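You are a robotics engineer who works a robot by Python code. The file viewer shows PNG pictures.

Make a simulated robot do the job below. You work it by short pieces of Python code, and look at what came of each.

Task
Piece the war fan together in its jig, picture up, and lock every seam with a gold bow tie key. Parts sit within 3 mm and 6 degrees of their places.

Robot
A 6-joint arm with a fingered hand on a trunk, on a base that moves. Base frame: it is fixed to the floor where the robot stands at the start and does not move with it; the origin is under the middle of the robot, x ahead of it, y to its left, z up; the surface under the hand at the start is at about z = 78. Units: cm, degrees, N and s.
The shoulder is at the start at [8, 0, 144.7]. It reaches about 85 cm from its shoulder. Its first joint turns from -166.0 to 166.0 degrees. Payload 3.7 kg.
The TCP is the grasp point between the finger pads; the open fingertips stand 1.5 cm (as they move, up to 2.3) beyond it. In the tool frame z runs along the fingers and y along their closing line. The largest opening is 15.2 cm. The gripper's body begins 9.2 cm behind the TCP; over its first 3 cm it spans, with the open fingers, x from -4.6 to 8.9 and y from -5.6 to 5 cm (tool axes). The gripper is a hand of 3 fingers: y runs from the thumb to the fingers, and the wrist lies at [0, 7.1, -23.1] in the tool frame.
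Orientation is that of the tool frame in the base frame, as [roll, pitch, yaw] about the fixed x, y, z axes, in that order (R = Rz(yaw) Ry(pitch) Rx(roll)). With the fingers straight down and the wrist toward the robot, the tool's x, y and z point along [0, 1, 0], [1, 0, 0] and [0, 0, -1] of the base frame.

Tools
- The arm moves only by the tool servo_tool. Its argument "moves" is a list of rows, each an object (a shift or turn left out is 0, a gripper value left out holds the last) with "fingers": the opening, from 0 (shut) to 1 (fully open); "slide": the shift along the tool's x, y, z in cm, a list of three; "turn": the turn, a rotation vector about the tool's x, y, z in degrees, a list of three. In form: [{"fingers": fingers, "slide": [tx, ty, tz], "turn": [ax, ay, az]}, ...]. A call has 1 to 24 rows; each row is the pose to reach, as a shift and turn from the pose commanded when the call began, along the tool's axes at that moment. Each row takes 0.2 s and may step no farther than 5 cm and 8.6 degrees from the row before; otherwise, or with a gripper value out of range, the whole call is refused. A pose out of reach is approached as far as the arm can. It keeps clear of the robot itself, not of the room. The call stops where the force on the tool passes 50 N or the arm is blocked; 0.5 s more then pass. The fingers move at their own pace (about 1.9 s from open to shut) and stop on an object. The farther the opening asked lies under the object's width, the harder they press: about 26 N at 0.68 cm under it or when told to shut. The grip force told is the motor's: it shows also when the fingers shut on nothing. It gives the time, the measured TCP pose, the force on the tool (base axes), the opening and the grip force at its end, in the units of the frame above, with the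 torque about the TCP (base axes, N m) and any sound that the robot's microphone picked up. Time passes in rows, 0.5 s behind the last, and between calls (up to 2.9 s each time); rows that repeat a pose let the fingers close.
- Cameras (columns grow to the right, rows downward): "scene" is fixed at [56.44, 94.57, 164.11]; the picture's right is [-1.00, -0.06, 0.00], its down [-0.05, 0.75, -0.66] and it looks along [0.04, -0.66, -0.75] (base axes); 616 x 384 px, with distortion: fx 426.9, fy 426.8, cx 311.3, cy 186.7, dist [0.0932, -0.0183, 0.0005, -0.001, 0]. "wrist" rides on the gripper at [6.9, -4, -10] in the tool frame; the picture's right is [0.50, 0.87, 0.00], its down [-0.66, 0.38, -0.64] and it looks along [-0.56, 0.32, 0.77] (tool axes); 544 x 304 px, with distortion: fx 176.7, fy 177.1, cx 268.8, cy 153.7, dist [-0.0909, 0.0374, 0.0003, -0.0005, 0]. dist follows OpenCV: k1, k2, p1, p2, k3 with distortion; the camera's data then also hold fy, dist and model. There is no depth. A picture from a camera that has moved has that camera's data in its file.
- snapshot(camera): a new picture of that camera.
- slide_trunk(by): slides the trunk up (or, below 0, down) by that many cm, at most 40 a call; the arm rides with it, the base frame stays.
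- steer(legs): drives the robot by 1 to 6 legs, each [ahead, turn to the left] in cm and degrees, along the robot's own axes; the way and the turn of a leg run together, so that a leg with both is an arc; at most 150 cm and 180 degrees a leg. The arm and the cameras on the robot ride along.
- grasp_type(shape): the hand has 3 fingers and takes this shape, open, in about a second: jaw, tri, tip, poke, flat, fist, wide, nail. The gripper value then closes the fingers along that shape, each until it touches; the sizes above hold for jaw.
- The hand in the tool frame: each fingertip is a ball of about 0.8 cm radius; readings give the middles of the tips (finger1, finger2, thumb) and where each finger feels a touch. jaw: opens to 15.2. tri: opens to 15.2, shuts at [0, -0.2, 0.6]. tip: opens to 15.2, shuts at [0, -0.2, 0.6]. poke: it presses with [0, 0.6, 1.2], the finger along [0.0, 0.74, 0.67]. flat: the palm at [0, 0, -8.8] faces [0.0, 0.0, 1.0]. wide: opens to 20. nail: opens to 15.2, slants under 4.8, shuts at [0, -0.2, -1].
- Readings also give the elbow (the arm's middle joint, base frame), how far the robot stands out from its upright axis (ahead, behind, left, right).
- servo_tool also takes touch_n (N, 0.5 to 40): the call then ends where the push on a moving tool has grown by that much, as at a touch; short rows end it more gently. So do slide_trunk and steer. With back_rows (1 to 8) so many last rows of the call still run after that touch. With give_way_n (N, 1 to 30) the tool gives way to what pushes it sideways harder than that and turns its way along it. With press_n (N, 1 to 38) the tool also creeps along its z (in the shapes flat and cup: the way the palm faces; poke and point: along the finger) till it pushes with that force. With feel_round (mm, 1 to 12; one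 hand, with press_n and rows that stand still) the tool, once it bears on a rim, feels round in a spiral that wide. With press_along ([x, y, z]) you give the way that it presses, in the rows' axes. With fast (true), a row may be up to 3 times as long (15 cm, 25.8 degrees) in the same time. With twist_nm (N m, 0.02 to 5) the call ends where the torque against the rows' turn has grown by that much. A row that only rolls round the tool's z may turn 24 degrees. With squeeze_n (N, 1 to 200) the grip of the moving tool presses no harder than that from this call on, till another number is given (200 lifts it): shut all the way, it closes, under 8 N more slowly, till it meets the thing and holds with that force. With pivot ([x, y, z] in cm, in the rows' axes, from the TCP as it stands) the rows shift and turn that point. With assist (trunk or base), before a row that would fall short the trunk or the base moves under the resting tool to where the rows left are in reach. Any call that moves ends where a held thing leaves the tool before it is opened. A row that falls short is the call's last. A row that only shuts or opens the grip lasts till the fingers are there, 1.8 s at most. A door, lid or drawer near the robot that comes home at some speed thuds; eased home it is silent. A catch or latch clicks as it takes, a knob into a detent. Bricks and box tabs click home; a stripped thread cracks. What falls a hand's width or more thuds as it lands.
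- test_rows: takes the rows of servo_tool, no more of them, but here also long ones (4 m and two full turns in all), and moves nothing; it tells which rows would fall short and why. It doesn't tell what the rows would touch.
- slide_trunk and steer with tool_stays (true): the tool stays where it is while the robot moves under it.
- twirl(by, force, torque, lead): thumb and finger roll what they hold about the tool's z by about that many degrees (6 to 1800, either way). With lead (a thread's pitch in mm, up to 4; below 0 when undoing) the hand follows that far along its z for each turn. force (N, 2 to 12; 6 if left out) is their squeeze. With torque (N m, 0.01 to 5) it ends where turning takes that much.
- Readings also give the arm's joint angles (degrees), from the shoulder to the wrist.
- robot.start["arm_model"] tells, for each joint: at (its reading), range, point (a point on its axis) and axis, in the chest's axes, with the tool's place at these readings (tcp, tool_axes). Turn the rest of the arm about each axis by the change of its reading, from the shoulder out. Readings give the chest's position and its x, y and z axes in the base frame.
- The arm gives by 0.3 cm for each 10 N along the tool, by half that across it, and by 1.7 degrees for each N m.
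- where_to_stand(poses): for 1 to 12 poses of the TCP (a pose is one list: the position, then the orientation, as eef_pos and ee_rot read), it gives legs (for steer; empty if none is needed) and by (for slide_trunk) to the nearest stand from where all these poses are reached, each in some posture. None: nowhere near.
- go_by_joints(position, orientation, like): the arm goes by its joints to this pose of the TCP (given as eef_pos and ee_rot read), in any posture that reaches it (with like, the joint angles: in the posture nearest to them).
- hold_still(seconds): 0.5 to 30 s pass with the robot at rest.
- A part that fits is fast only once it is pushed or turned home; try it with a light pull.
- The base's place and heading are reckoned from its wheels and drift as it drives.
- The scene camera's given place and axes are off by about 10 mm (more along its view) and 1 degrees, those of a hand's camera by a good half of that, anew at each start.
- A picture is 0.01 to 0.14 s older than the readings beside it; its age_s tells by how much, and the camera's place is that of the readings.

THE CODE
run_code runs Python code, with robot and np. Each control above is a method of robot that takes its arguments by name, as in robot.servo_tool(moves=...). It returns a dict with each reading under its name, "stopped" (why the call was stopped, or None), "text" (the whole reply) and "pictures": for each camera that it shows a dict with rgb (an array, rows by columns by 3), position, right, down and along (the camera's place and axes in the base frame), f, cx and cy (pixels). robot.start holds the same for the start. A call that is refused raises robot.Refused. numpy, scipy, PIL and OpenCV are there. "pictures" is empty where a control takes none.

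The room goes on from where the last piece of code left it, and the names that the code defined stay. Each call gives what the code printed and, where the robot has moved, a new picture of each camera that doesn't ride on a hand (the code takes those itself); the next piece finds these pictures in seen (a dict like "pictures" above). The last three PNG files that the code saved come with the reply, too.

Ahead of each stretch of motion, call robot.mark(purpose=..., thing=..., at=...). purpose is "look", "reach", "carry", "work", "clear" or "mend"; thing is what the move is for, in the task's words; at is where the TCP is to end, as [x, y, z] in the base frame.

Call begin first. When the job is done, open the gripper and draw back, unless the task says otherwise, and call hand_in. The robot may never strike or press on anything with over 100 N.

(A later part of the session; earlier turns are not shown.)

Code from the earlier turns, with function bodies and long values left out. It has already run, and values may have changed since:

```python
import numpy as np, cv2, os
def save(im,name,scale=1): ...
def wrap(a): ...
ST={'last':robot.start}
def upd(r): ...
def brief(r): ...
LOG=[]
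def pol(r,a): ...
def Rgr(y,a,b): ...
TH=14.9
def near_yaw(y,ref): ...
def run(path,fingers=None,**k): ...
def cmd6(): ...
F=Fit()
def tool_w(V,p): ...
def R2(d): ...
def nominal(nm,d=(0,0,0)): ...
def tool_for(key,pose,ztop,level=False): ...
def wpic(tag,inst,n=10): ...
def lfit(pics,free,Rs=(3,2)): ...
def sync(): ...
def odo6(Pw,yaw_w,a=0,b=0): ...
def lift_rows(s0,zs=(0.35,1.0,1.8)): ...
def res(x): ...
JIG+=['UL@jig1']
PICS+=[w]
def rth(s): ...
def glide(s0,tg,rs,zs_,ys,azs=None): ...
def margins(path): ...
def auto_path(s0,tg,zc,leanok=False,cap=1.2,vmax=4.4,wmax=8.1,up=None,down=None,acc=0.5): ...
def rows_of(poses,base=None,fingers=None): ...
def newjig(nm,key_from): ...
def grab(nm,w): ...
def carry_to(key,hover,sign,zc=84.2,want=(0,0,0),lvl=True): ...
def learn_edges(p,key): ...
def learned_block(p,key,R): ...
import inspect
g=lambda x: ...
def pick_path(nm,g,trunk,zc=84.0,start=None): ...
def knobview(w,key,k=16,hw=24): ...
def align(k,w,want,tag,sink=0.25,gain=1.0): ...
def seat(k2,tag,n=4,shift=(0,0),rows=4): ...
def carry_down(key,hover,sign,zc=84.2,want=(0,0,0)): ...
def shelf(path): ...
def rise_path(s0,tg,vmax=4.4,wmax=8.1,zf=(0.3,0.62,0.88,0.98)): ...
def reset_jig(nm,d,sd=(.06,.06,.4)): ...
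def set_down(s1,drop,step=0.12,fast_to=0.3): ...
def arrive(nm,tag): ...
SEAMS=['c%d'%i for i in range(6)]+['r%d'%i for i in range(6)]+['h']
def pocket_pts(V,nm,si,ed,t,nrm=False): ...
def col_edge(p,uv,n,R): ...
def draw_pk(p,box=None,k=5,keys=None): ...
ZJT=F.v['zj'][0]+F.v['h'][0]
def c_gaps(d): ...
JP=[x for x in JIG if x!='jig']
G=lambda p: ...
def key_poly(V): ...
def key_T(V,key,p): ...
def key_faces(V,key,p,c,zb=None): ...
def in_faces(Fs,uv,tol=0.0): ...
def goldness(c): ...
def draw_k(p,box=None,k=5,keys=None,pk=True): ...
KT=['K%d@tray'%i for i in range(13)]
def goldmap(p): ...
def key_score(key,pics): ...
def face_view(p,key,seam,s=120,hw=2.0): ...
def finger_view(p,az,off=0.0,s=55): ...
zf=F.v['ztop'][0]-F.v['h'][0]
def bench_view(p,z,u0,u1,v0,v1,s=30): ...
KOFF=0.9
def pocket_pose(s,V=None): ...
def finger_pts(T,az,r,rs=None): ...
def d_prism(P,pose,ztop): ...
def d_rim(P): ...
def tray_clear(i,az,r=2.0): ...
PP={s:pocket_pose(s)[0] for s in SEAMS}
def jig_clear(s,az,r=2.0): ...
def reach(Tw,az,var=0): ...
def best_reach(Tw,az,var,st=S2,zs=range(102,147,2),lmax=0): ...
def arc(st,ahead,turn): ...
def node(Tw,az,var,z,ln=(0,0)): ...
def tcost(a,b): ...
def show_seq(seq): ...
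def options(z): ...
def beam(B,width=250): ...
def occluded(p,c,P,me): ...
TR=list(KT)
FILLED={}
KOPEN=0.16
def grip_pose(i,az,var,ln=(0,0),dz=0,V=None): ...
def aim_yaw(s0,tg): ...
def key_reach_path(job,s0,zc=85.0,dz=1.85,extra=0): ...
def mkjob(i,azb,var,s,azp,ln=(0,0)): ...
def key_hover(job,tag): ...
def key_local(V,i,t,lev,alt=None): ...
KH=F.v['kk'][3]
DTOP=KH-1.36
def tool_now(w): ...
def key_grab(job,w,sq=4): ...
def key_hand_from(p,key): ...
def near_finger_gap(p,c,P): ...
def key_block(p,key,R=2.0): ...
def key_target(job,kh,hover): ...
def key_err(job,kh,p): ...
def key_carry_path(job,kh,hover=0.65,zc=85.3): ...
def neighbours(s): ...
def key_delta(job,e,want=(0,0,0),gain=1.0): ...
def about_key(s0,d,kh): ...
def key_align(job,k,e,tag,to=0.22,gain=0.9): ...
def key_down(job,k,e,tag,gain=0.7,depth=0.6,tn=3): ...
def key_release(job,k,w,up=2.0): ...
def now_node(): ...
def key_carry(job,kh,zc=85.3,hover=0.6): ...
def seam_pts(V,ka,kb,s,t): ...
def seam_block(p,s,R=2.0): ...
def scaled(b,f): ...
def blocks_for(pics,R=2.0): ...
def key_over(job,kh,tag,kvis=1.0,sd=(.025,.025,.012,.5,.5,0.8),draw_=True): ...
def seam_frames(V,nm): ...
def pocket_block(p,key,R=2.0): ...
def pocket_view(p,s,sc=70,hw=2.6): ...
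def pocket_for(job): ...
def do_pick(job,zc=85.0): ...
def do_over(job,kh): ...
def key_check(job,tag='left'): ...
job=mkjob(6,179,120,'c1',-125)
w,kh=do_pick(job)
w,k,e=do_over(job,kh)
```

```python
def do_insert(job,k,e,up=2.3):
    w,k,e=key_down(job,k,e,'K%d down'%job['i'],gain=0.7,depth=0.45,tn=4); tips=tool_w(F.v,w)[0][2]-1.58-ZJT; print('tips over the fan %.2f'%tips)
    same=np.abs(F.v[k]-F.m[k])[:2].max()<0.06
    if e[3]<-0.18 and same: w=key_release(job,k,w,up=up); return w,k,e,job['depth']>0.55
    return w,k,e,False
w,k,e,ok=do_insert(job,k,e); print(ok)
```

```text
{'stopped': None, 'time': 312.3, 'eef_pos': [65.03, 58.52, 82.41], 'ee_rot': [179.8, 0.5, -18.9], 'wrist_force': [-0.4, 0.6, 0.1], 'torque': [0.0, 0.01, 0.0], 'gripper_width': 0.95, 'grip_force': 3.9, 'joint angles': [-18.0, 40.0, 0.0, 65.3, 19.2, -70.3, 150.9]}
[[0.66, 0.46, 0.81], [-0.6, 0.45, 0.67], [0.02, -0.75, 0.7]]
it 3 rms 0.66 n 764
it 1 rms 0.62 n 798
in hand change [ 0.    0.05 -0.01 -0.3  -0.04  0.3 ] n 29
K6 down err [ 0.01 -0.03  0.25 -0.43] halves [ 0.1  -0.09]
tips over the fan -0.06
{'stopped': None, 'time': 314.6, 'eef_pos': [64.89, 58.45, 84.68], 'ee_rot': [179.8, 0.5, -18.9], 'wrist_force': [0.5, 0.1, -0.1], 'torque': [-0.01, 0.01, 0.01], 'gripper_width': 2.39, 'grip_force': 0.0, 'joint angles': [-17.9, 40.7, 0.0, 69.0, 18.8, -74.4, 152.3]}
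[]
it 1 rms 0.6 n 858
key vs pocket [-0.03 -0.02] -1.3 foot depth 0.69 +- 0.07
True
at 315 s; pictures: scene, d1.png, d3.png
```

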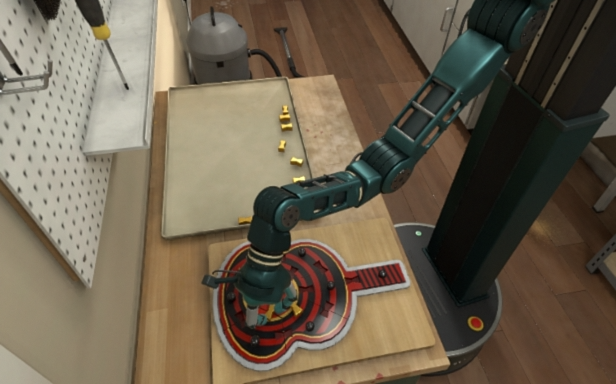

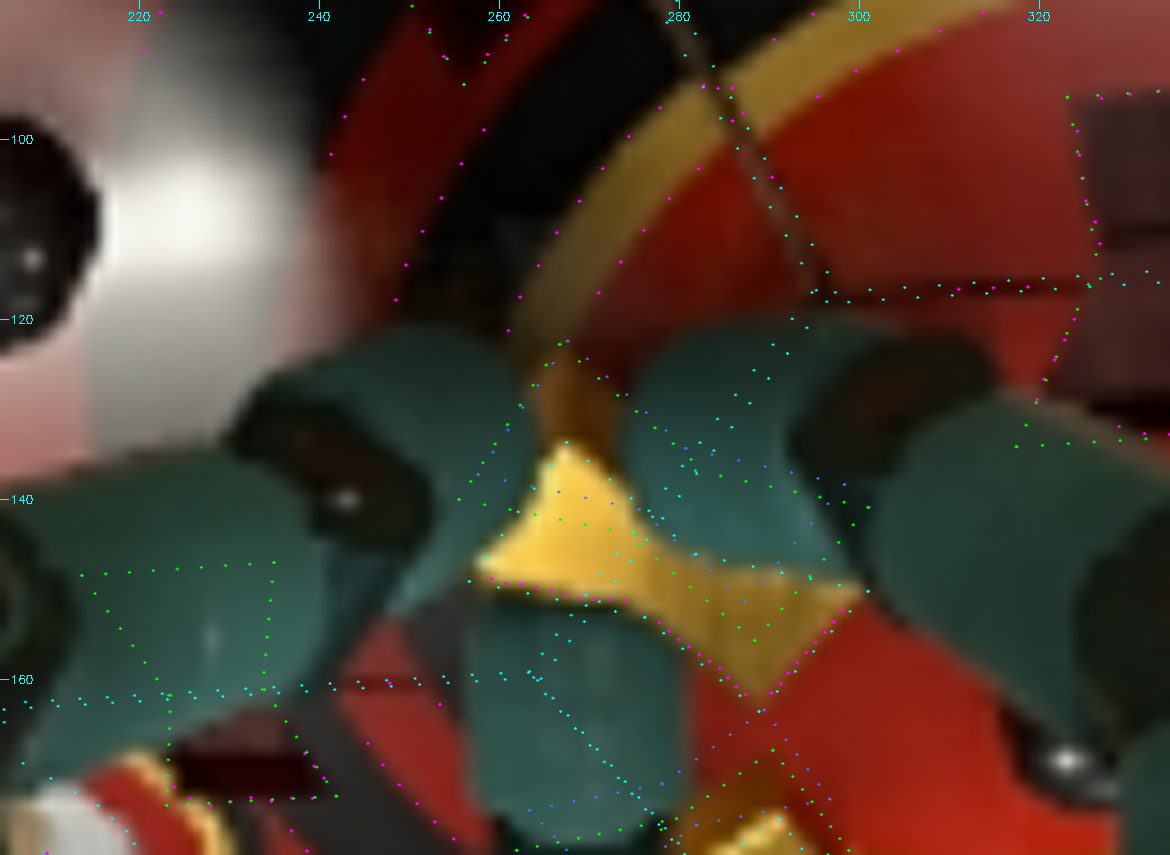

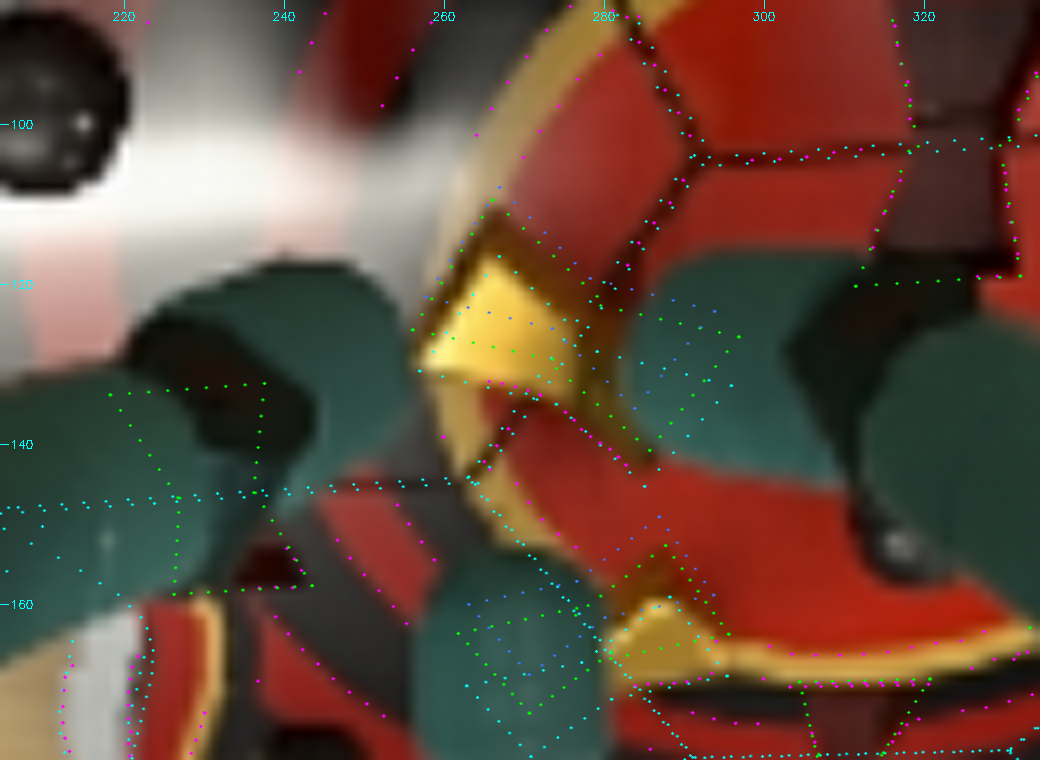

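```python
def near_finger_gap(p,c,P):
    t,R=tool_w(F.v,p); ft=np.array(p['state']['fingertips']); A=[]
    for a,q in ((30,ft[0]),(-90,ft[2])):
        r=np.hypot(q[0],q[1])+0.03
        for f in np.linspace(0,1,8): A.append(np.r_[pol(r+1.7*f,a),0.6-1.75*f])
    A=np.array(A)@R.T+t; D=P-c['position']; L=np.linalg.norm(D,axis=1); D=D/L[:,None]; W=A-c['position']
    s=np.clip(D@W.T,0,L[:,None]); return np.linalg.norm(W[None]-s[...,None]*D[:,None],axis=2).min(1)
exec(inspect.getsource(key_block).replace('<1.9','<2.5'))
# rim from the pictures
save(np.hstack([bench_view(LOG[i],zf+1.1,77,88,9,17,60) for i in (42,41,83)]),'d1.png')
q=F.v[KT[0]]; az0=q[2]+90
for yo in (0,0.15,0.3,0.45):
    for ro in (2.9,3.05):
        T=np.r_[q[:2]-pol(1.29+yo,az0),zf+1.36+0.6]; print(yo,ro,'rim gap %.2f'%(d_rim(finger_pts(T,az0,ro)).min()-0.8))
ZS=list(range(114,147,4)); print(ZS)
print('pick',[reach(T,az0,v) for v in (0,120,-120)])
for s in [x for x in SEAMS if x not in FILLED]:
    for fl in (90,270):
        az=PP[s][2]+fl; T=np.r_[PP[s][:2]-pol(1.55,az),ZJT+1.6]; P=finger_pts(T,az,3.0)
        kn=min(np.linalg.norm(P-np.r_[F.v[x][:2],ZJT+0.5],axis=1).min() for x in JP)-0.85-0.83
        dk={j:round(float(d_prism(P,PP[j],ZJT+0.95).min()-0.85),2) for j in SEAMS if j!=s}
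        print('%-3s'%s,'az %4d'%wrap(az-TH),'   '.join('|'+reach(T,az,v) for v in (120,-120)),'knob %.2f'%kn,{j:v for j,v in dk.items() if v<0.3})
```

```text
0 2.9 rim gap -0.05
0 3.05 rim gap -0.14
0.15 2.9 rim gap 0.07
0.15 3.05 rim gap -0.01
0.3 2.9 rim gap 0.19
0.3 3.05 rim gap 0.12
0.45 2.9 rim gap 0.33
0.45 3.05 rim gap 0.25
[114, 118, 122, 126, 130, 134, 138, 142, 146]
pick ['         |   34', '  ###.   |  -81', '######## |  152']
c0  az   89 |  .      |  -61   |  ...+++ |  169 knob 0.47 {'c5': 0.27}
c0  az  -90 |#####.   |  119   |         |   -3 knob 0.51 {'c1': -0.17}
c3  az  -94 |########+|  118   |         |    5 knob 0.61 {}
c3  az   85 |     .+  |  -48   |         | -174 knob 0.61 {}
c4  az  -35 |     +#  |   53   |     .+  |  -49 knob 0.38 {'c3': -0.03}
c4  az  144 |+#######+| -113   |+#######.|  111 knob 0.35 {'r4': -0.02}
r0  az -154 |         | -176   |         |   63 knob 0.52 {}
r0  az   25 |         |    1   |###+     | -119 knob 0.68 {}
r1  az   89 |.        |  -57   |      .. | -172 knob 0.91 {'c1': 0.12}
r1  az  -90 |#####.   |  127   |         |    7 knob 0.77 {}
r2  az  -36 |    +##. |   74   |         |  -34 knob 0.63 {}
r2  az  143 | +###### | -100   |+########|  125 knob 0.98 {}
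r3  az -150 |         |  177   |      +# |   49 knob 1.00 {}
r3  az   29 |         |    0   |  #######| -112 knob 0.64 {}
r4  az   84 |     #+  |  -65   | ...++###|  164 knob 1.03 {}
r4  az  -95 |.#######.|  113   |         |   -3 knob 0.80 {'c5': -0.0}
h   az   90 |       +#|  -44   |     ...+| -170 knob 0.48 {}
h   az  -89 | .#######|  113   |         |    6 knob 0.67 {}
at 315 s; pictures: d1.png
```

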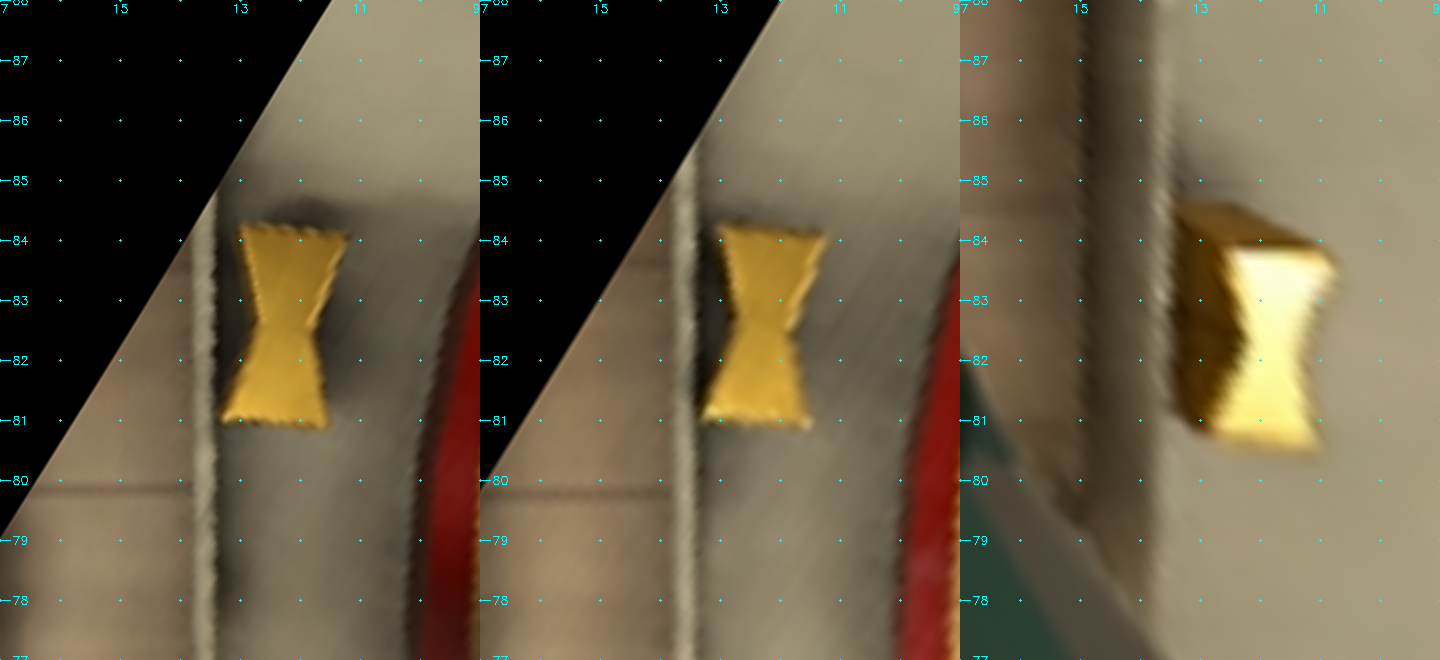

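```python
def grip_pose(i,az,var,ln=(0,0),dz=0):
    q=F.v[KT[i]]; R=Rgr(az-30+var,*ln); P=np.r_[q[:2]-pol(KOFF if i else 1.58,az),zf+KH-DTOP+dz]-R@np.array([0,0.02,0.6])
    return odo6(P,az-30+var,*ln)
def key_hover(job,tag):
    kk_=KT[job['i']]; w=wpic(tag,TR); near=[x for x in TR if np.linalg.norm(F.v[x][:2]-F.v[kk_][:2])<14]
    F.sd[w['id']]=np.array([.15,.15,.1,.1,.1,.15])
    for x in near: F.m[x]=F.v[x].copy(); F.sd[x]=np.array([.06,.06,1.0 if job['i'] else 0.3])
    lfit([w],near,Rs=(4,2.5,1.8)); F.show(kk_,w['id']); a=F.v[kk_][2]+job.get('kaz',0); job['az']=near_yaw(a,job['az']) if abs(wrap(a-job['az']))<90 else near_yaw(a+180,job['az'])
    save(draw_k(w,(170,370,60,210),6),'d1.png'); return w
def key_target(job,kh,hover):
    q=pocket_for(job); want=job['azp']+job.get('kaz',0)-30+job['var']-F.v['st2'][2]
    return min((tool_for(kh,np.r_[q[:2],q[2]+fl],ZJT+hover+KH,True) for fl in (0,180)),key=lambda s:abs(wrap(s[3]-want)))
job=mkjob(0,-6,-120,'r2',53); job['kaz']=90; job['az']+=90; KO0=0.28
sync(); s0=cmd6(); tg=aim_yaw(s0,grip_pose(0,job['az'],job['var'],dz=2.0))
path,m=auto_path(s0,tg,85.0,False,vmax=4.4,wmax=8.2,down=[tg+np.r_[0,0,1.6,0,0,0]]); print(path.round(1)); assert m>0.4
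robot.mark(purpose='reach',thing='gold bow tie key',at=[float(tg[0]),float(tg[1]),80.5])
r=run(path,fingers=KO0); assert r['stopped'] is None; print(r['fingertips'])
w=key_hover(job,'K0 hover')
```

```text
shape [0. 0. 0. 0. 0. 0. 0. 0. 0.] worst margin 5.03
n 9 reach margin 7.2 j6 min -80.5 j7 153..156 (max abs 157) elbow z 98.0 j2max 40 j4 70..86
[[ 65.9  57.2  84.7 -20.8  -0.1  -0.2]
 [ 67.6  54.5  84.7 -24.3  -0.1  -0.2]
 [ 69.6  51.   85.  -28.7  -0.1  -0.2]
 [ 71.2  47.3  85.  -33.2  -0.   -0.1]
 [ 72.7  43.5  85.  -37.7  -0.   -0.1]
 [ 73.8  39.7  84.9 -42.3  -0.   -0.1]
 [ 74.6  35.8  84.4 -46.9  -0.   -0. ]
 [ 75.   32.6  84.1 -50.6  -0.   -0. ]
 [ 75.   32.6  82.5 -50.6   0.    0. ]]
{'stopped': None, 'time': 316.9, 'eef_pos': [74.95, 32.47, 82.5], 'ee_rot': [179.9, 0.3, -50.7], 'wrist_force': [-0.4, -0.9, -0.4], 'torque': [0.04, -0.02, -0.01], 'gripper_width': 4.13, 'grip_force': 0.1, 'joint angles': [11.2, 30.0, 0.0, 84.2, 16.8, -77.9, 156.1]}
[[2.57, 1.46, 0.62], [-2.64, 1.5, 0.7], [-0.01, -2.89, 0.63]]
it 2 rms 0.69 n 109
K0@tray [76.59 33.09  8.45] +- [0.03 0.03 0.27]
w96 [-0.11  0.05 -0.05  0.01 -0.01 -0.06] +- [0.04 0.03 0.03 0.07 0.09 0.09]
at 317 s; pictures: scene, d1.png
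```

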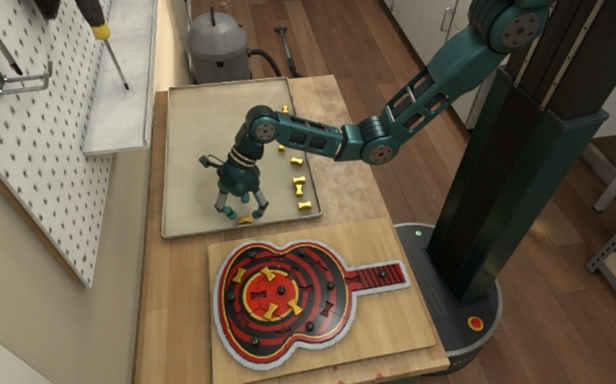

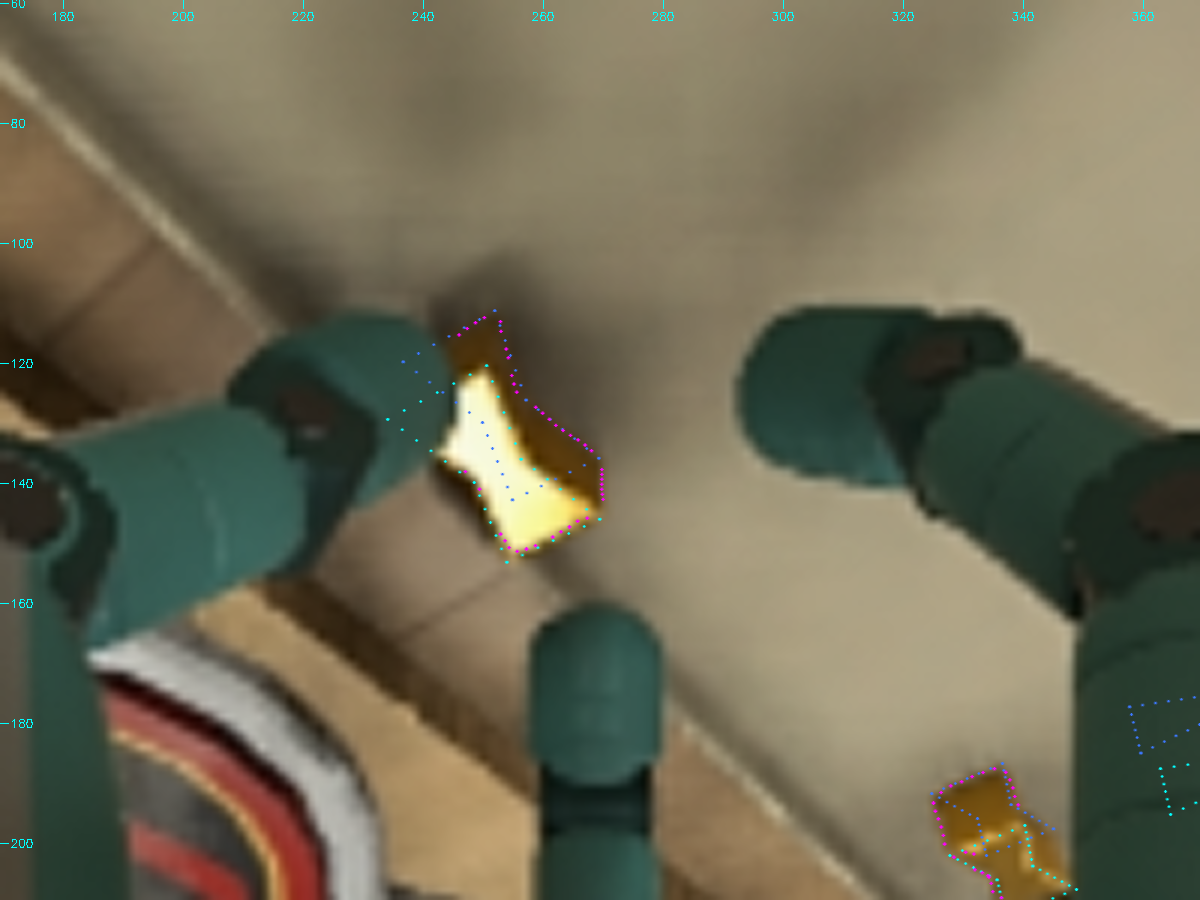

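```python
w,kh=key_grab(job,w,sq=4); print(ST['last']['text'][:600])
if w is not None: save(draw_k(w,(200,320,95,195),11),'d2.png')
```

```text
shift [ 0.11  0.03 -1.96  0.35  0.    0.  ]
n 6 reach margin 10.2 j6 min -77.4 j7 156..155 (max abs 156) elbow z 97.7 j2max 30 j4 81..84
{'stopped': None, 'time': 318.3, 'eef_pos': [75.1, 32.54, 80.55], 'ee_rot': [179.7, 0.2, -50.2], 'wrist_force': [0.5, -1.2, 0.4], 'torque': [-0.02, -0.01, 0.0], 'gripper_width': 4.13, 'grip_force': 0.2, 'joint angles': [11.1, 29.3, 0.0, 81.0, 17.3, -74.3, 154.5]}
{'stopped': None, 'time': 319.4, 'eef_pos': [75.1, 32.54, 80.56], 'ee_rot': [179.8, 0.2, -50.2], 'wrist_force': [0.9, 0.3, 0.0], 'torque': [0.03, -0.01, 0.0], 'gripper_width': 3.3, 'grip_force': 0.0, 'joint angles': [11.1, 29.3, 0.0, 81.1, 17.3, -74.3, 154.5]}
[[1.34, 0.81, 0.62], [-2.32, 1.25, 0.57], [0.04, -2.74, 0.57]] [None, [-1.97, 0.76, 0.61], [-0.32, -2.04, 0.62]]
it 2 rms 0.61 n 105
K0@tray2 [76.63 33.11 10.07] +- [0.04 0.03 0.48]
w97 [-0.11  0.08 -0.03  0.07  0.04  0.01] +- [0.03 0.02 0.03 0.07 0.09 0.08]
in hand [-1.28 -0.75  0.38  0.17  0.28 61.4 ]
time: 319.4
eef_pos: [75.1, 32.54, 80.56]
ee_rot: [179.8, 0.2, -50.2]
wrist_force: [0.9, 0.3, 0.0]
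mean force: [0.17, 0.22, 0.1]
torque: [0.03, -0.01, 0.0]
gripper_width: 3.3
grip_force: 0.0
shape: tip
fingertips: [[1.34, 0.81, 0.62], [-2.32, 1.25, 0.57], [0.04, -2.74, 0.57]]
touch: [-, [-1.97, 0.76, 0.61], [-0.32, -2.04, 0.62]]
joint angles: [11.1, 29.3, 0.0, 81.1, 17.3, -74.3, 154.5]
elbow: [44.91, 21.94, 97.52]
joints allow a turn about the tool's z of: [10.0, -100.0]
trunk travel left (down, up): [-62.1, 21.9]
robot x, y, heading: [18.26, 14.24, 24.8]
stands out: [67.6, 26.8, 30.4, 30.4]
c
at 319 s; pictures: scene, d2.png
```

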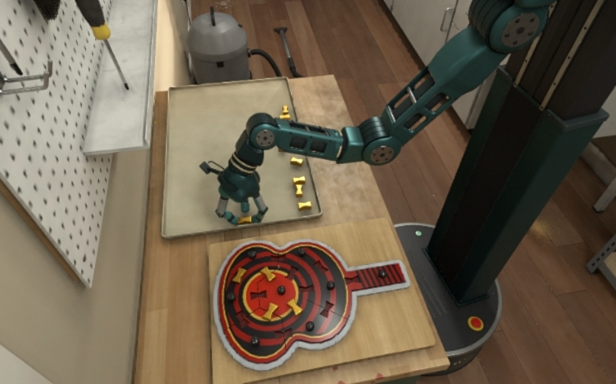

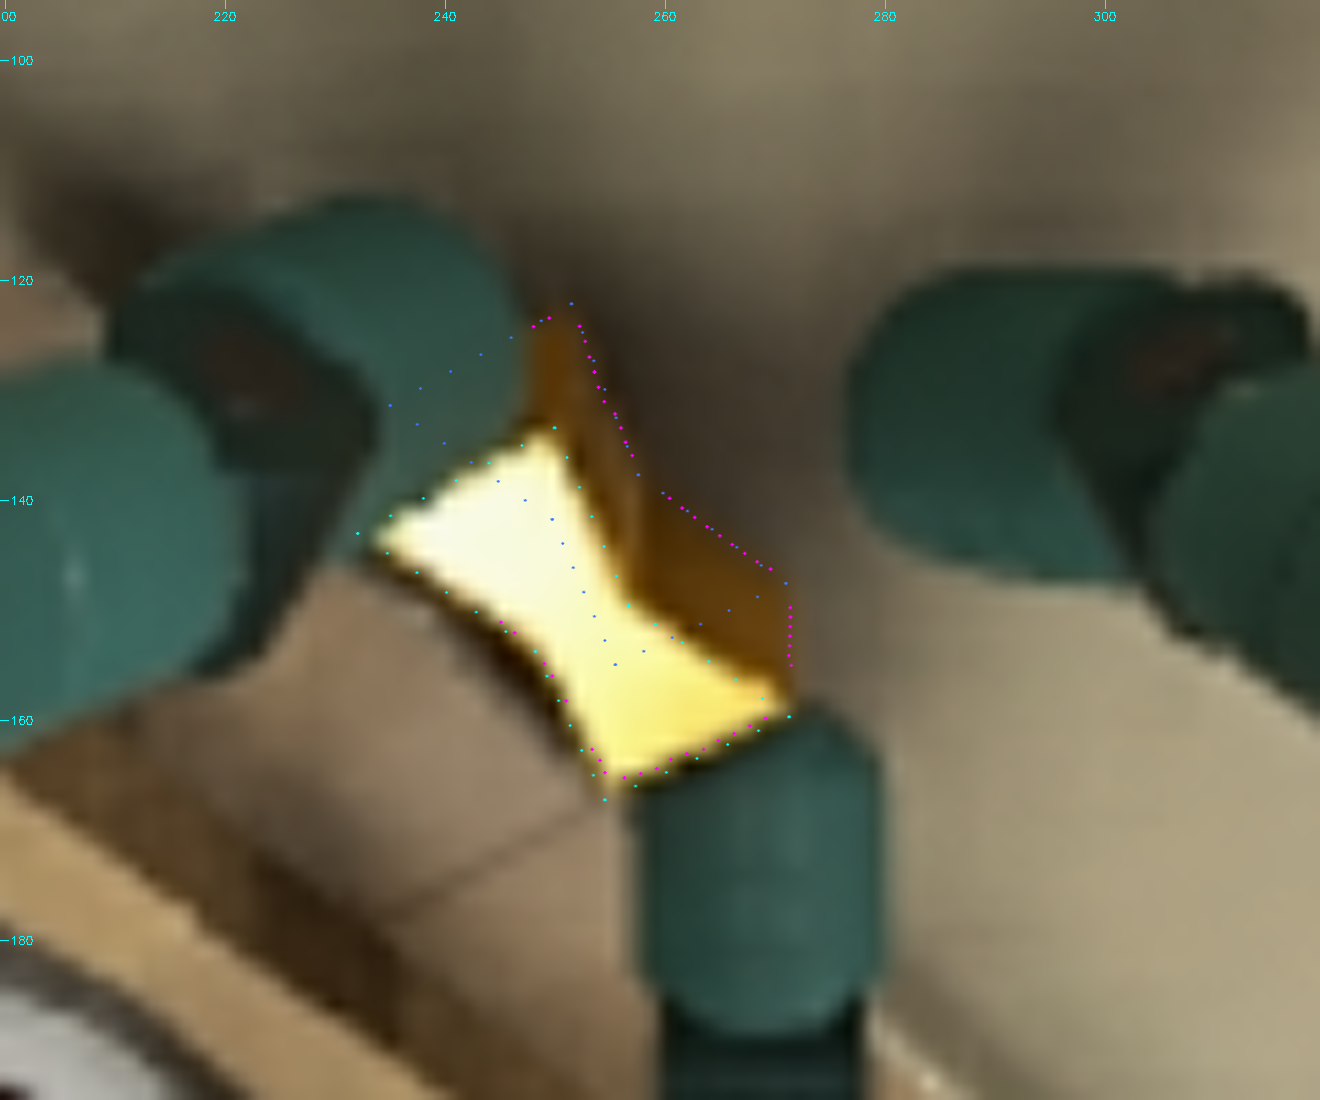

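```python
r=upd(robot.servo_tool(moves=[{'fingers':0}]*2,squeeze_n=4)); brief(r); print(r['fingertips'],r.get('touch'))
w2=wpic('K0 grip2',['K0@tray2']+TR); F.m[w2['id']]=F.v[w['id']].copy(); F.v[w2['id']]=F.v[w['id']].copy(); F.sd[w2['id']]=np.array([.04,.04,.03,.1,.1,.1])
lfit([w2],['K0@tray2'],Rs=(3,2,1.5)); F.show('K0@tray2'); F.add(kh,key_hand_from(w2,'K0@tray2'),[.05,.05,.03,1,1,2],over=True); print(F.v[kh].round(2)); save(draw_k(w2,(200,320,95,195),11),'d2.png')
```

```text
{'stopped': None, 'time': 320.3, 'eef_pos': [75.11, 32.54, 80.56], 'ee_rot': [179.8, 0.2, -50.2], 'wrist_force': [-0.3, 0.8, 0.1], 'torque': [-0.04, -0.03, -0.01], 'gripper_width': 2.77, 'grip_force': 4.5, 'joint angles': [11.1, 29.3, 0.0, 81.1, 17.3, -74.3, 154.5]}
[[0.15, 0.05, 0.32], [-2.09, 1.19, 0.57], [0.04, -2.74, 0.57]] [None, [-1.77, 0.59, 0.62], [-0.22, -2.18, 0.54]]
it 3 rms 0.67 n 80
K0@tray2 [76.7  33.06 10.49] +- [0.04 0.03 0.62]
[-1.19 -0.77  0.39  0.17  0.31 61.79]
at 320 s; pictures: scene, d2.png
```

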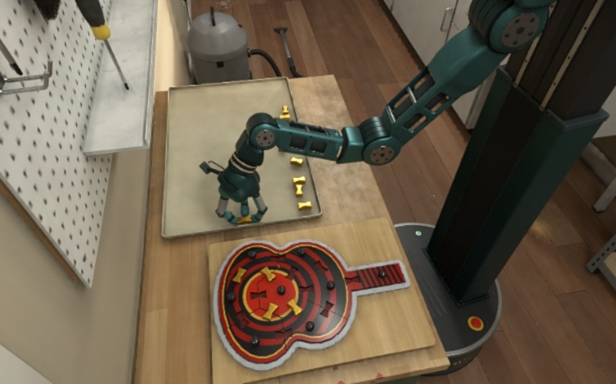

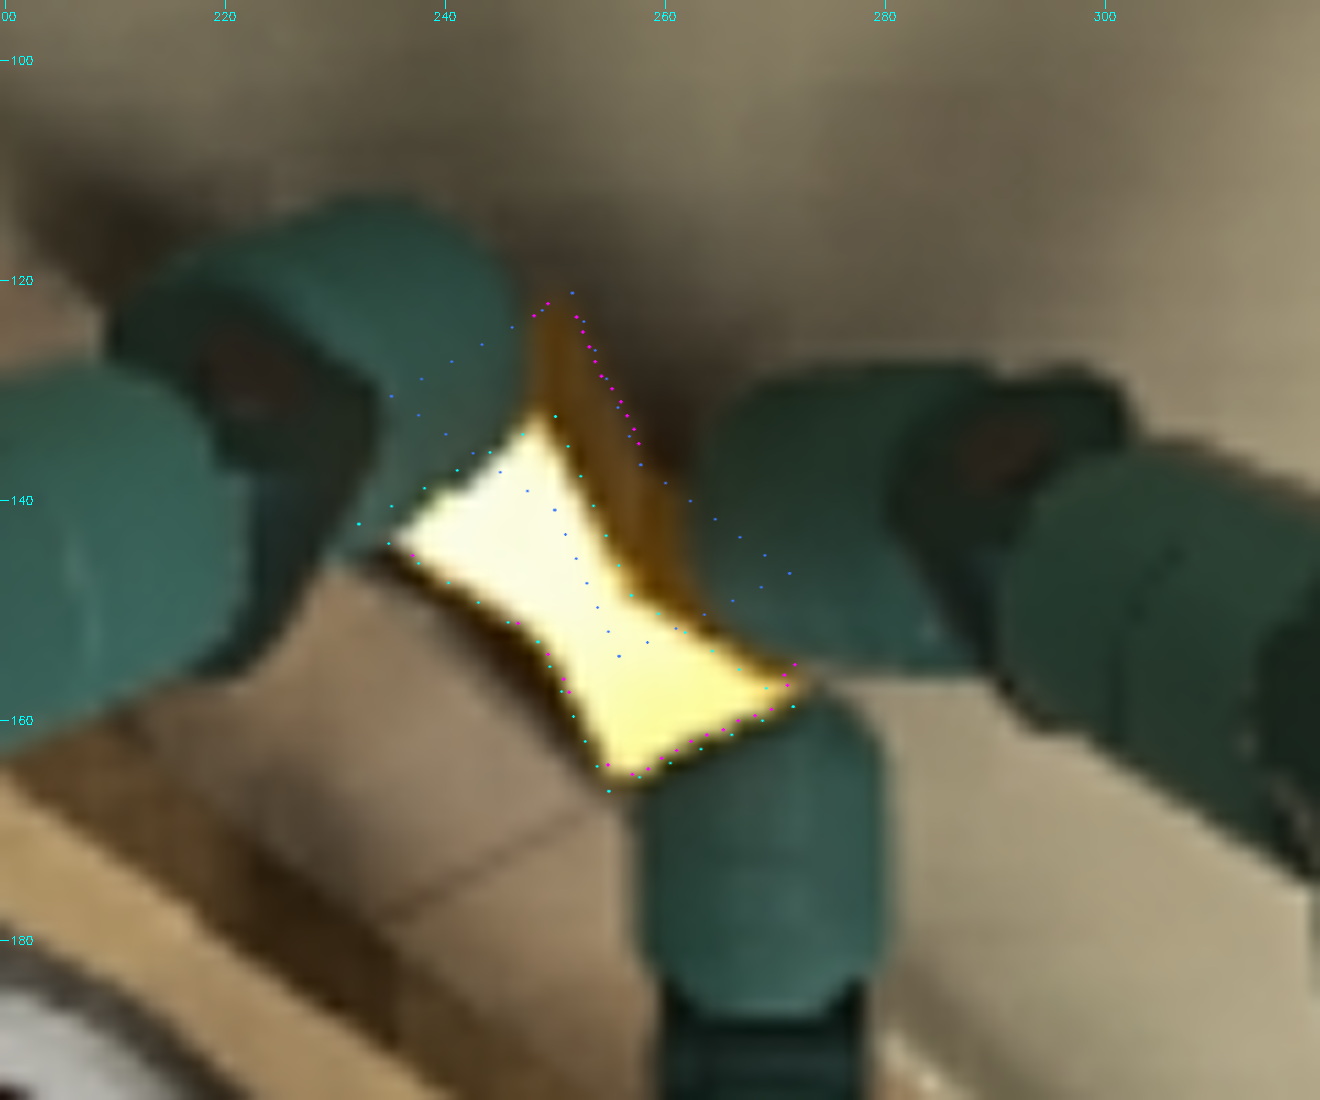

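```python
import inspect
save(draw_k(w2,(195,345,75,200),8),'d2.png')
```

```text
at 320 s; pictures: d2.png
```

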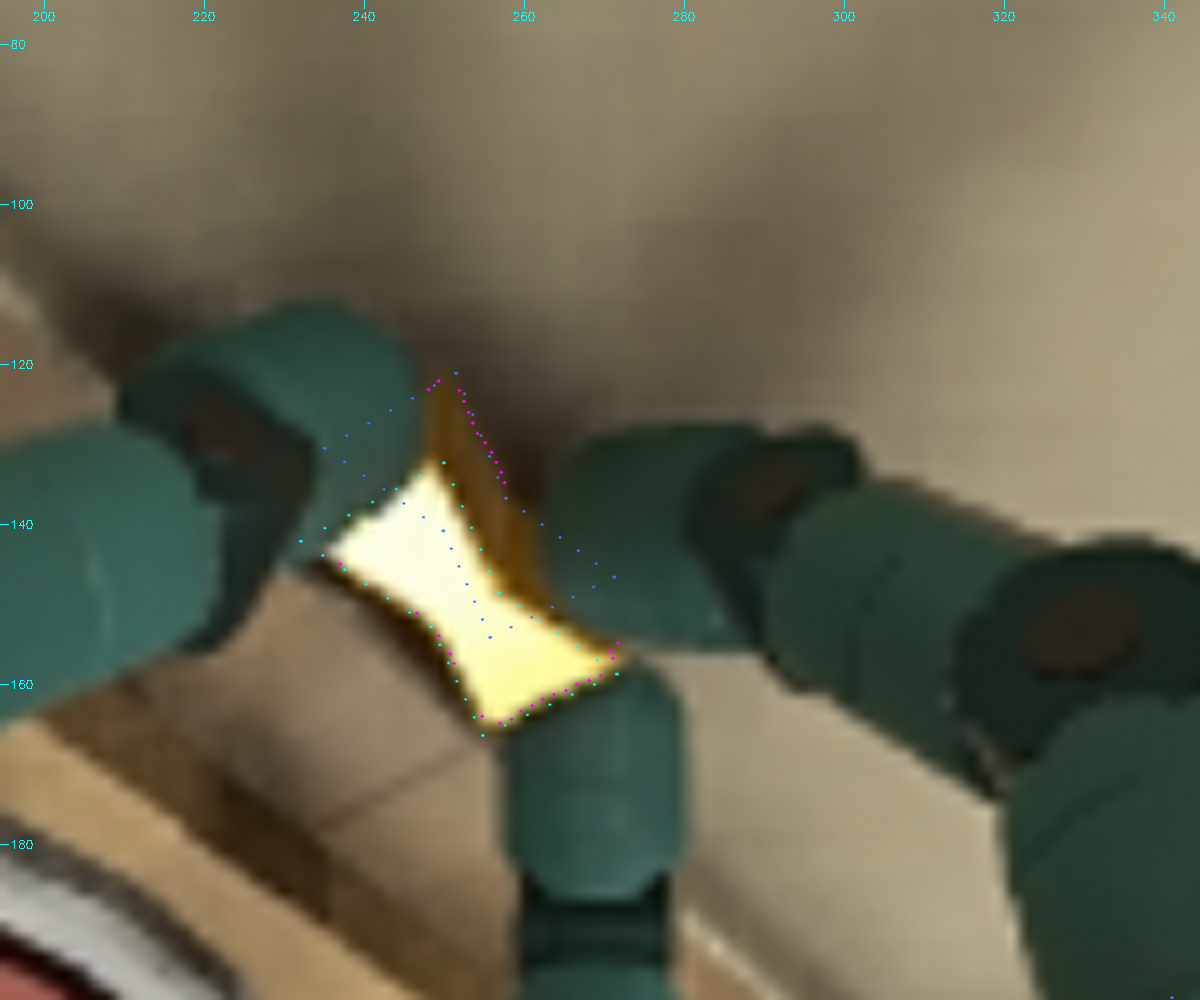

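```python
path,m=key_carry_path(job,kh,0.8,85.3); print(m); print(path.round(2))
print(ST['last']['fingertips'],ST['last']['touch'],ST['last']['grip_force'],ST['last']['gripper_width'])
```

```text
shape [0. 0. 0. 0. 0. 0. 0. 0. 0.] worst margin 4.98
n 10 reach margin 11.2 j6 min -94.0 j7 156..136 (max abs 156) elbow z 97.0 j2max 31 j4 85..94
4.981135708566612
[[ 75.05  32.63  80.85 -50.3    0.    -0.  ]
 [ 75.05  32.63  81.45 -50.3    0.    -0.  ]
 [ 75.05  32.63  82.98 -50.3   -0.    -0.  ]
 [ 73.95  34.87  84.51 -45.78  -0.01  -0.02]
 [ 71.86  38.5   85.11 -38.11  -0.04  -0.07]
 [ 69.46  41.99  85.3  -30.28  -0.06  -0.11]
 [ 66.75  45.26  85.3  -22.34  -0.08  -0.15]
 [ 63.79  48.29  85.3  -14.37  -0.11  -0.19]
 [ 60.64  51.    85.12  -6.37  -0.13  -0.24]
 [ 57.28  53.42  84.88   1.62  -0.15  -0.28]
 [ 54.76  54.95  84.88   7.38  -0.17  -0.31]
 [ 54.49  55.11  83.68   7.99  -0.17  -0.31]]
[[0.15, 0.05, 0.32], [-2.09, 1.19, 0.57], [0.04, -2.74, 0.57]] [None, [-1.77, 0.59, 0.62], [-0.22, -2.18, 0.54]] 4.5 2.77
at 320 s; pictures: scene
```

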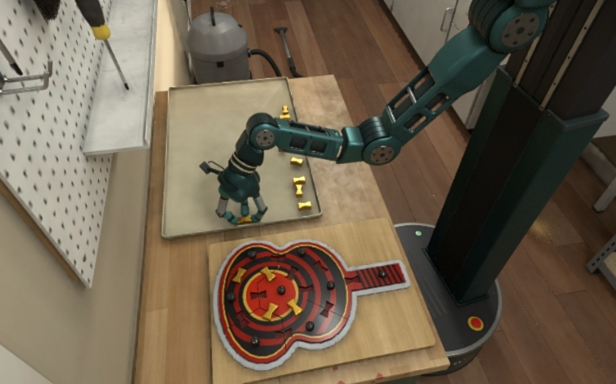

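```python
robot.mark(purpose='carry',thing='gold bow tie key',at=[float(path[-1][0]),float(path[-1][1]),82.4])
s0=cmd6(); r=run(lift_rows(s0,(0.3,0.8,1.5)))
print(r['fingertips'],r['touch'],r['grip_force'],r['gripper_width'])
k='K0@hand%d'%len(LOG); F.add(k,F.m['K0@hand'],[.08,.08,.04,5,5,2],over=True)
w=wpic('K0 lifted',[k]); lfit([w],[k],Rs=(3.5,2.5,1.6)); print(F.m[k].round(2),F.v[k].round(2),F.err[k].round(2))
save(draw_k(w,(215,315,95,185),11),'d2.png')
```

```text
{'stopped': None, 'time': 321.2, 'eef_pos': [75.05, 32.65, 81.92], 'ee_rot': [179.8, 0.1, -50.2], 'wrist_force': [0.6, 0.1, -0.1], 'torque': [0.0, -0.01, -0.01], 'gripper_width': 2.67, 'grip_force': 4.7, 'joint angles': [11.1, 29.9, 0.0, 83.2, 17.1, -76.8, 155.3]}
[[0.15, 0.05, 0.32], [-2.09, 1.19, 0.57], [-0.02, -2.7, 0.61]] [None, [-1.77, 0.66, 0.63], [-0.28, -2.18, 0.61]] 4.7 2.67
it 1 rms 0.43 n 39
[-1.19 -0.77  0.39  0.17  0.31 61.79] [-1.18 -0.72  0.39  1.52  0.15 62.13] [0.03 0.03 0.04 1.68 1.17 1.1 ]
at 321 s; pictures: scene, d2.png
```

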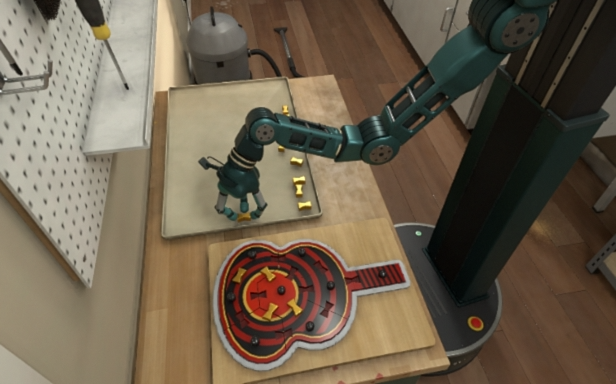

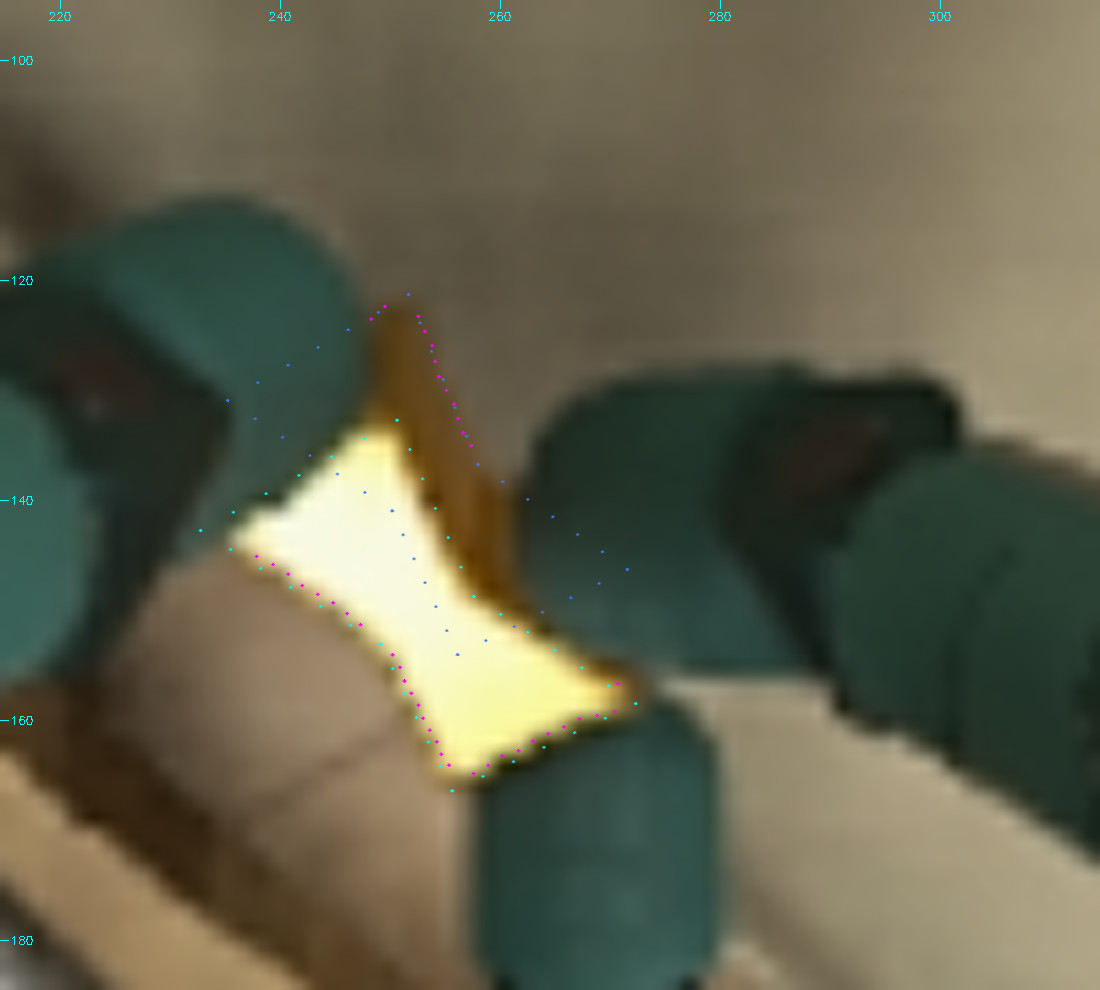

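```python
F.m['K0@hand']=F.v[k].copy(); F.v['K0@hand']=F.v[k].copy(); kh='K0@hand'
sync(); s0=cmd6(); tg=aim_yaw(s0,key_target(job,kh,0.8))
path,m=auto_path(s0,tg,85.3,False,vmax=4.0,wmax=7.5,up=[s0+np.r_[0,0,1.2,0,0,0]],down=[tg+np.r_[0,0,1.2,0,0,0]],acc=0.4); print(path.round(2)); assert m>0.3
r=run(path); assert r['stopped'] is None and r['grip_force']>2.5 and r['gripper_width']>2
print(r['fingertips'],r['touch'])
SD0=(.05,.05,.025,2.5,2.5,1.5)
w,k,e=key_over(job,kh,'K0 over',sd=SD0); print(F.v[k].round(2))
save(draw_k(w,(200,310,85,180),10),'d1.png')
```

```text
shape [0. 0. 0. 0. 0. 0. 0. 0. 0.] worst margin 5.07
n 11 reach margin 11.3 j6 min -94.6 j7 156..137 (max abs 156) elbow z 97.1 j2max 31 j4 85..94
[[ 75.04  32.62  83.3  -50.3   -0.    -0.  ]
 [ 74.13  34.49  84.46 -46.56  -0.1   -0.01]
 [ 72.35  37.7   85.02 -39.92  -0.27  -0.03]
 [ 70.24  40.93  85.27 -32.89  -0.46  -0.04]
 [ 67.87  43.98  85.3  -25.7   -0.64  -0.06]
 [ 65.28  46.85  85.3  -18.52  -0.83  -0.08]
 [ 62.5   49.49  85.29 -11.27  -1.02  -0.1 ]
 [ 59.53  51.87  85.02  -4.02  -1.21  -0.12]
 [ 56.55  53.92  84.9    2.94  -1.4   -0.13]
 [ 54.5   55.15  84.9    7.58  -1.52  -0.15]
 [ 54.47  55.17  83.7    7.65  -1.52  -0.15]]
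{'stopped': None, 'time': 323.9, 'eef_pos': [54.36, 55.24, 83.77], 'ee_rot': [178.4, 0.6, 7.5], 'wrist_force': [-0.4, -0.8, 0.0], 'torque': [-0.01, 0.01, -0.01], 'gripper_width': 2.68, 'grip_force': 3.8, 'joint angles': [-21.7, 27.6, 0.0, 91.6, 29.4, -92.7, 137.4]}
[[0.15, 0.05, 0.32], [-2.09, 1.19, 0.57], [-0.02, -2.7, 0.61]] [None, [-1.82, 0.74, 0.53], [-0.34, -2.2, 0.57]]
it 3 rms 0.81 n 618
it 3 rms 0.7 n 634
in hand change [-0.03 -0.04 -0.01 -1.95  2.64 -0.17] n 40
K0 over err [ 0.08  0.05 -0.03  0.74] halves [-0.01 -0.02]
[-1.21 -0.75  0.38 -0.43  2.78 61.96]
at 324 s; pictures: scene, d1.png
```

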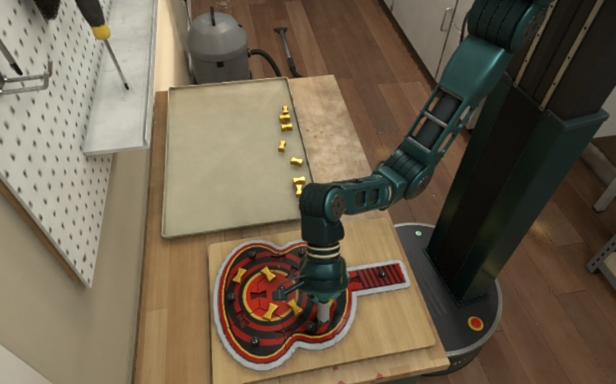

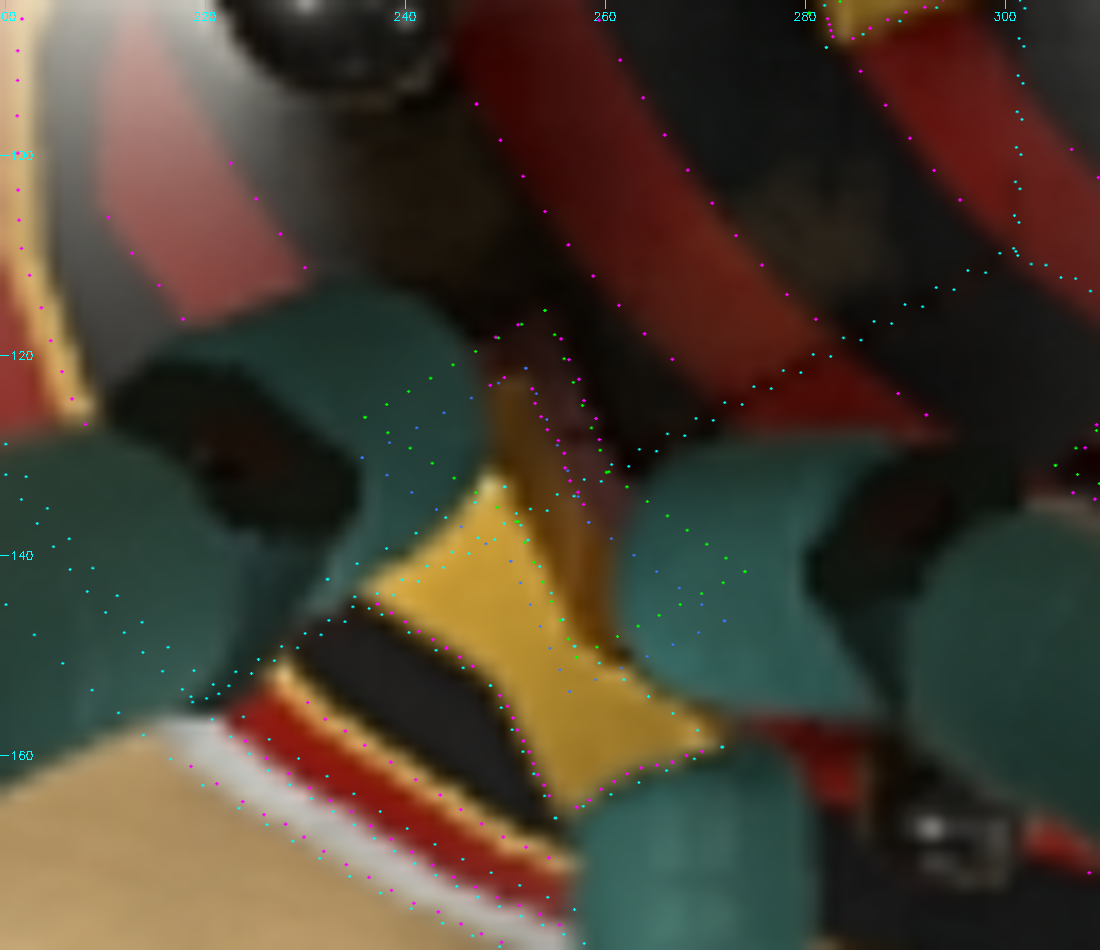

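```python
KOD=key_over.__defaults__; key_over.__defaults__=(1.0,(.04,.04,.02,1.5,1.5,1.2),True)
F.m['K0@hand']=(F.m['K0@hand']+F.v[k])/2
w,k,e=key_align(job,k,e,'K0 low',to=0.25,gain=0.8); print(F.v[k].round(2))
R,t=key_T(F.v,k,w); print('key tilt world',np.degrees(R[:2,2]).round(1))
save(draw_k(w,(215,300,100,175),13),'d1.png')
```

```text
{'stopped': None, 'time': 325.0, 'eef_pos': [54.42, 55.12, 83.28], 'ee_rot': [178.4, 0.6, 7.5], 'wrist_force': [-0.2, 0.8, 0.5], 'torque': [-0.01, 0.0, -0.03], 'gripper_width': 2.8, 'grip_force': 3.7, 'joint angles': [-21.5, 27.2, 0.0, 91.3, 29.4, -92.1, 137.0]}
it 3 rms 0.85 n 614
it 3 rms 0.71 n 627
in hand change [-0.04  0.   -0.02 -1.28  2.47  0.2 ] n 42
K0 low err [-0.03 -0.02  0.2   0.36] halves [-0.02 -0.01]
[-1.23 -0.73  0.37 -0.74  3.94 62.25]
key tilt world [-3.6  2. ]
at 325 s; pictures: scene, d1.png
```

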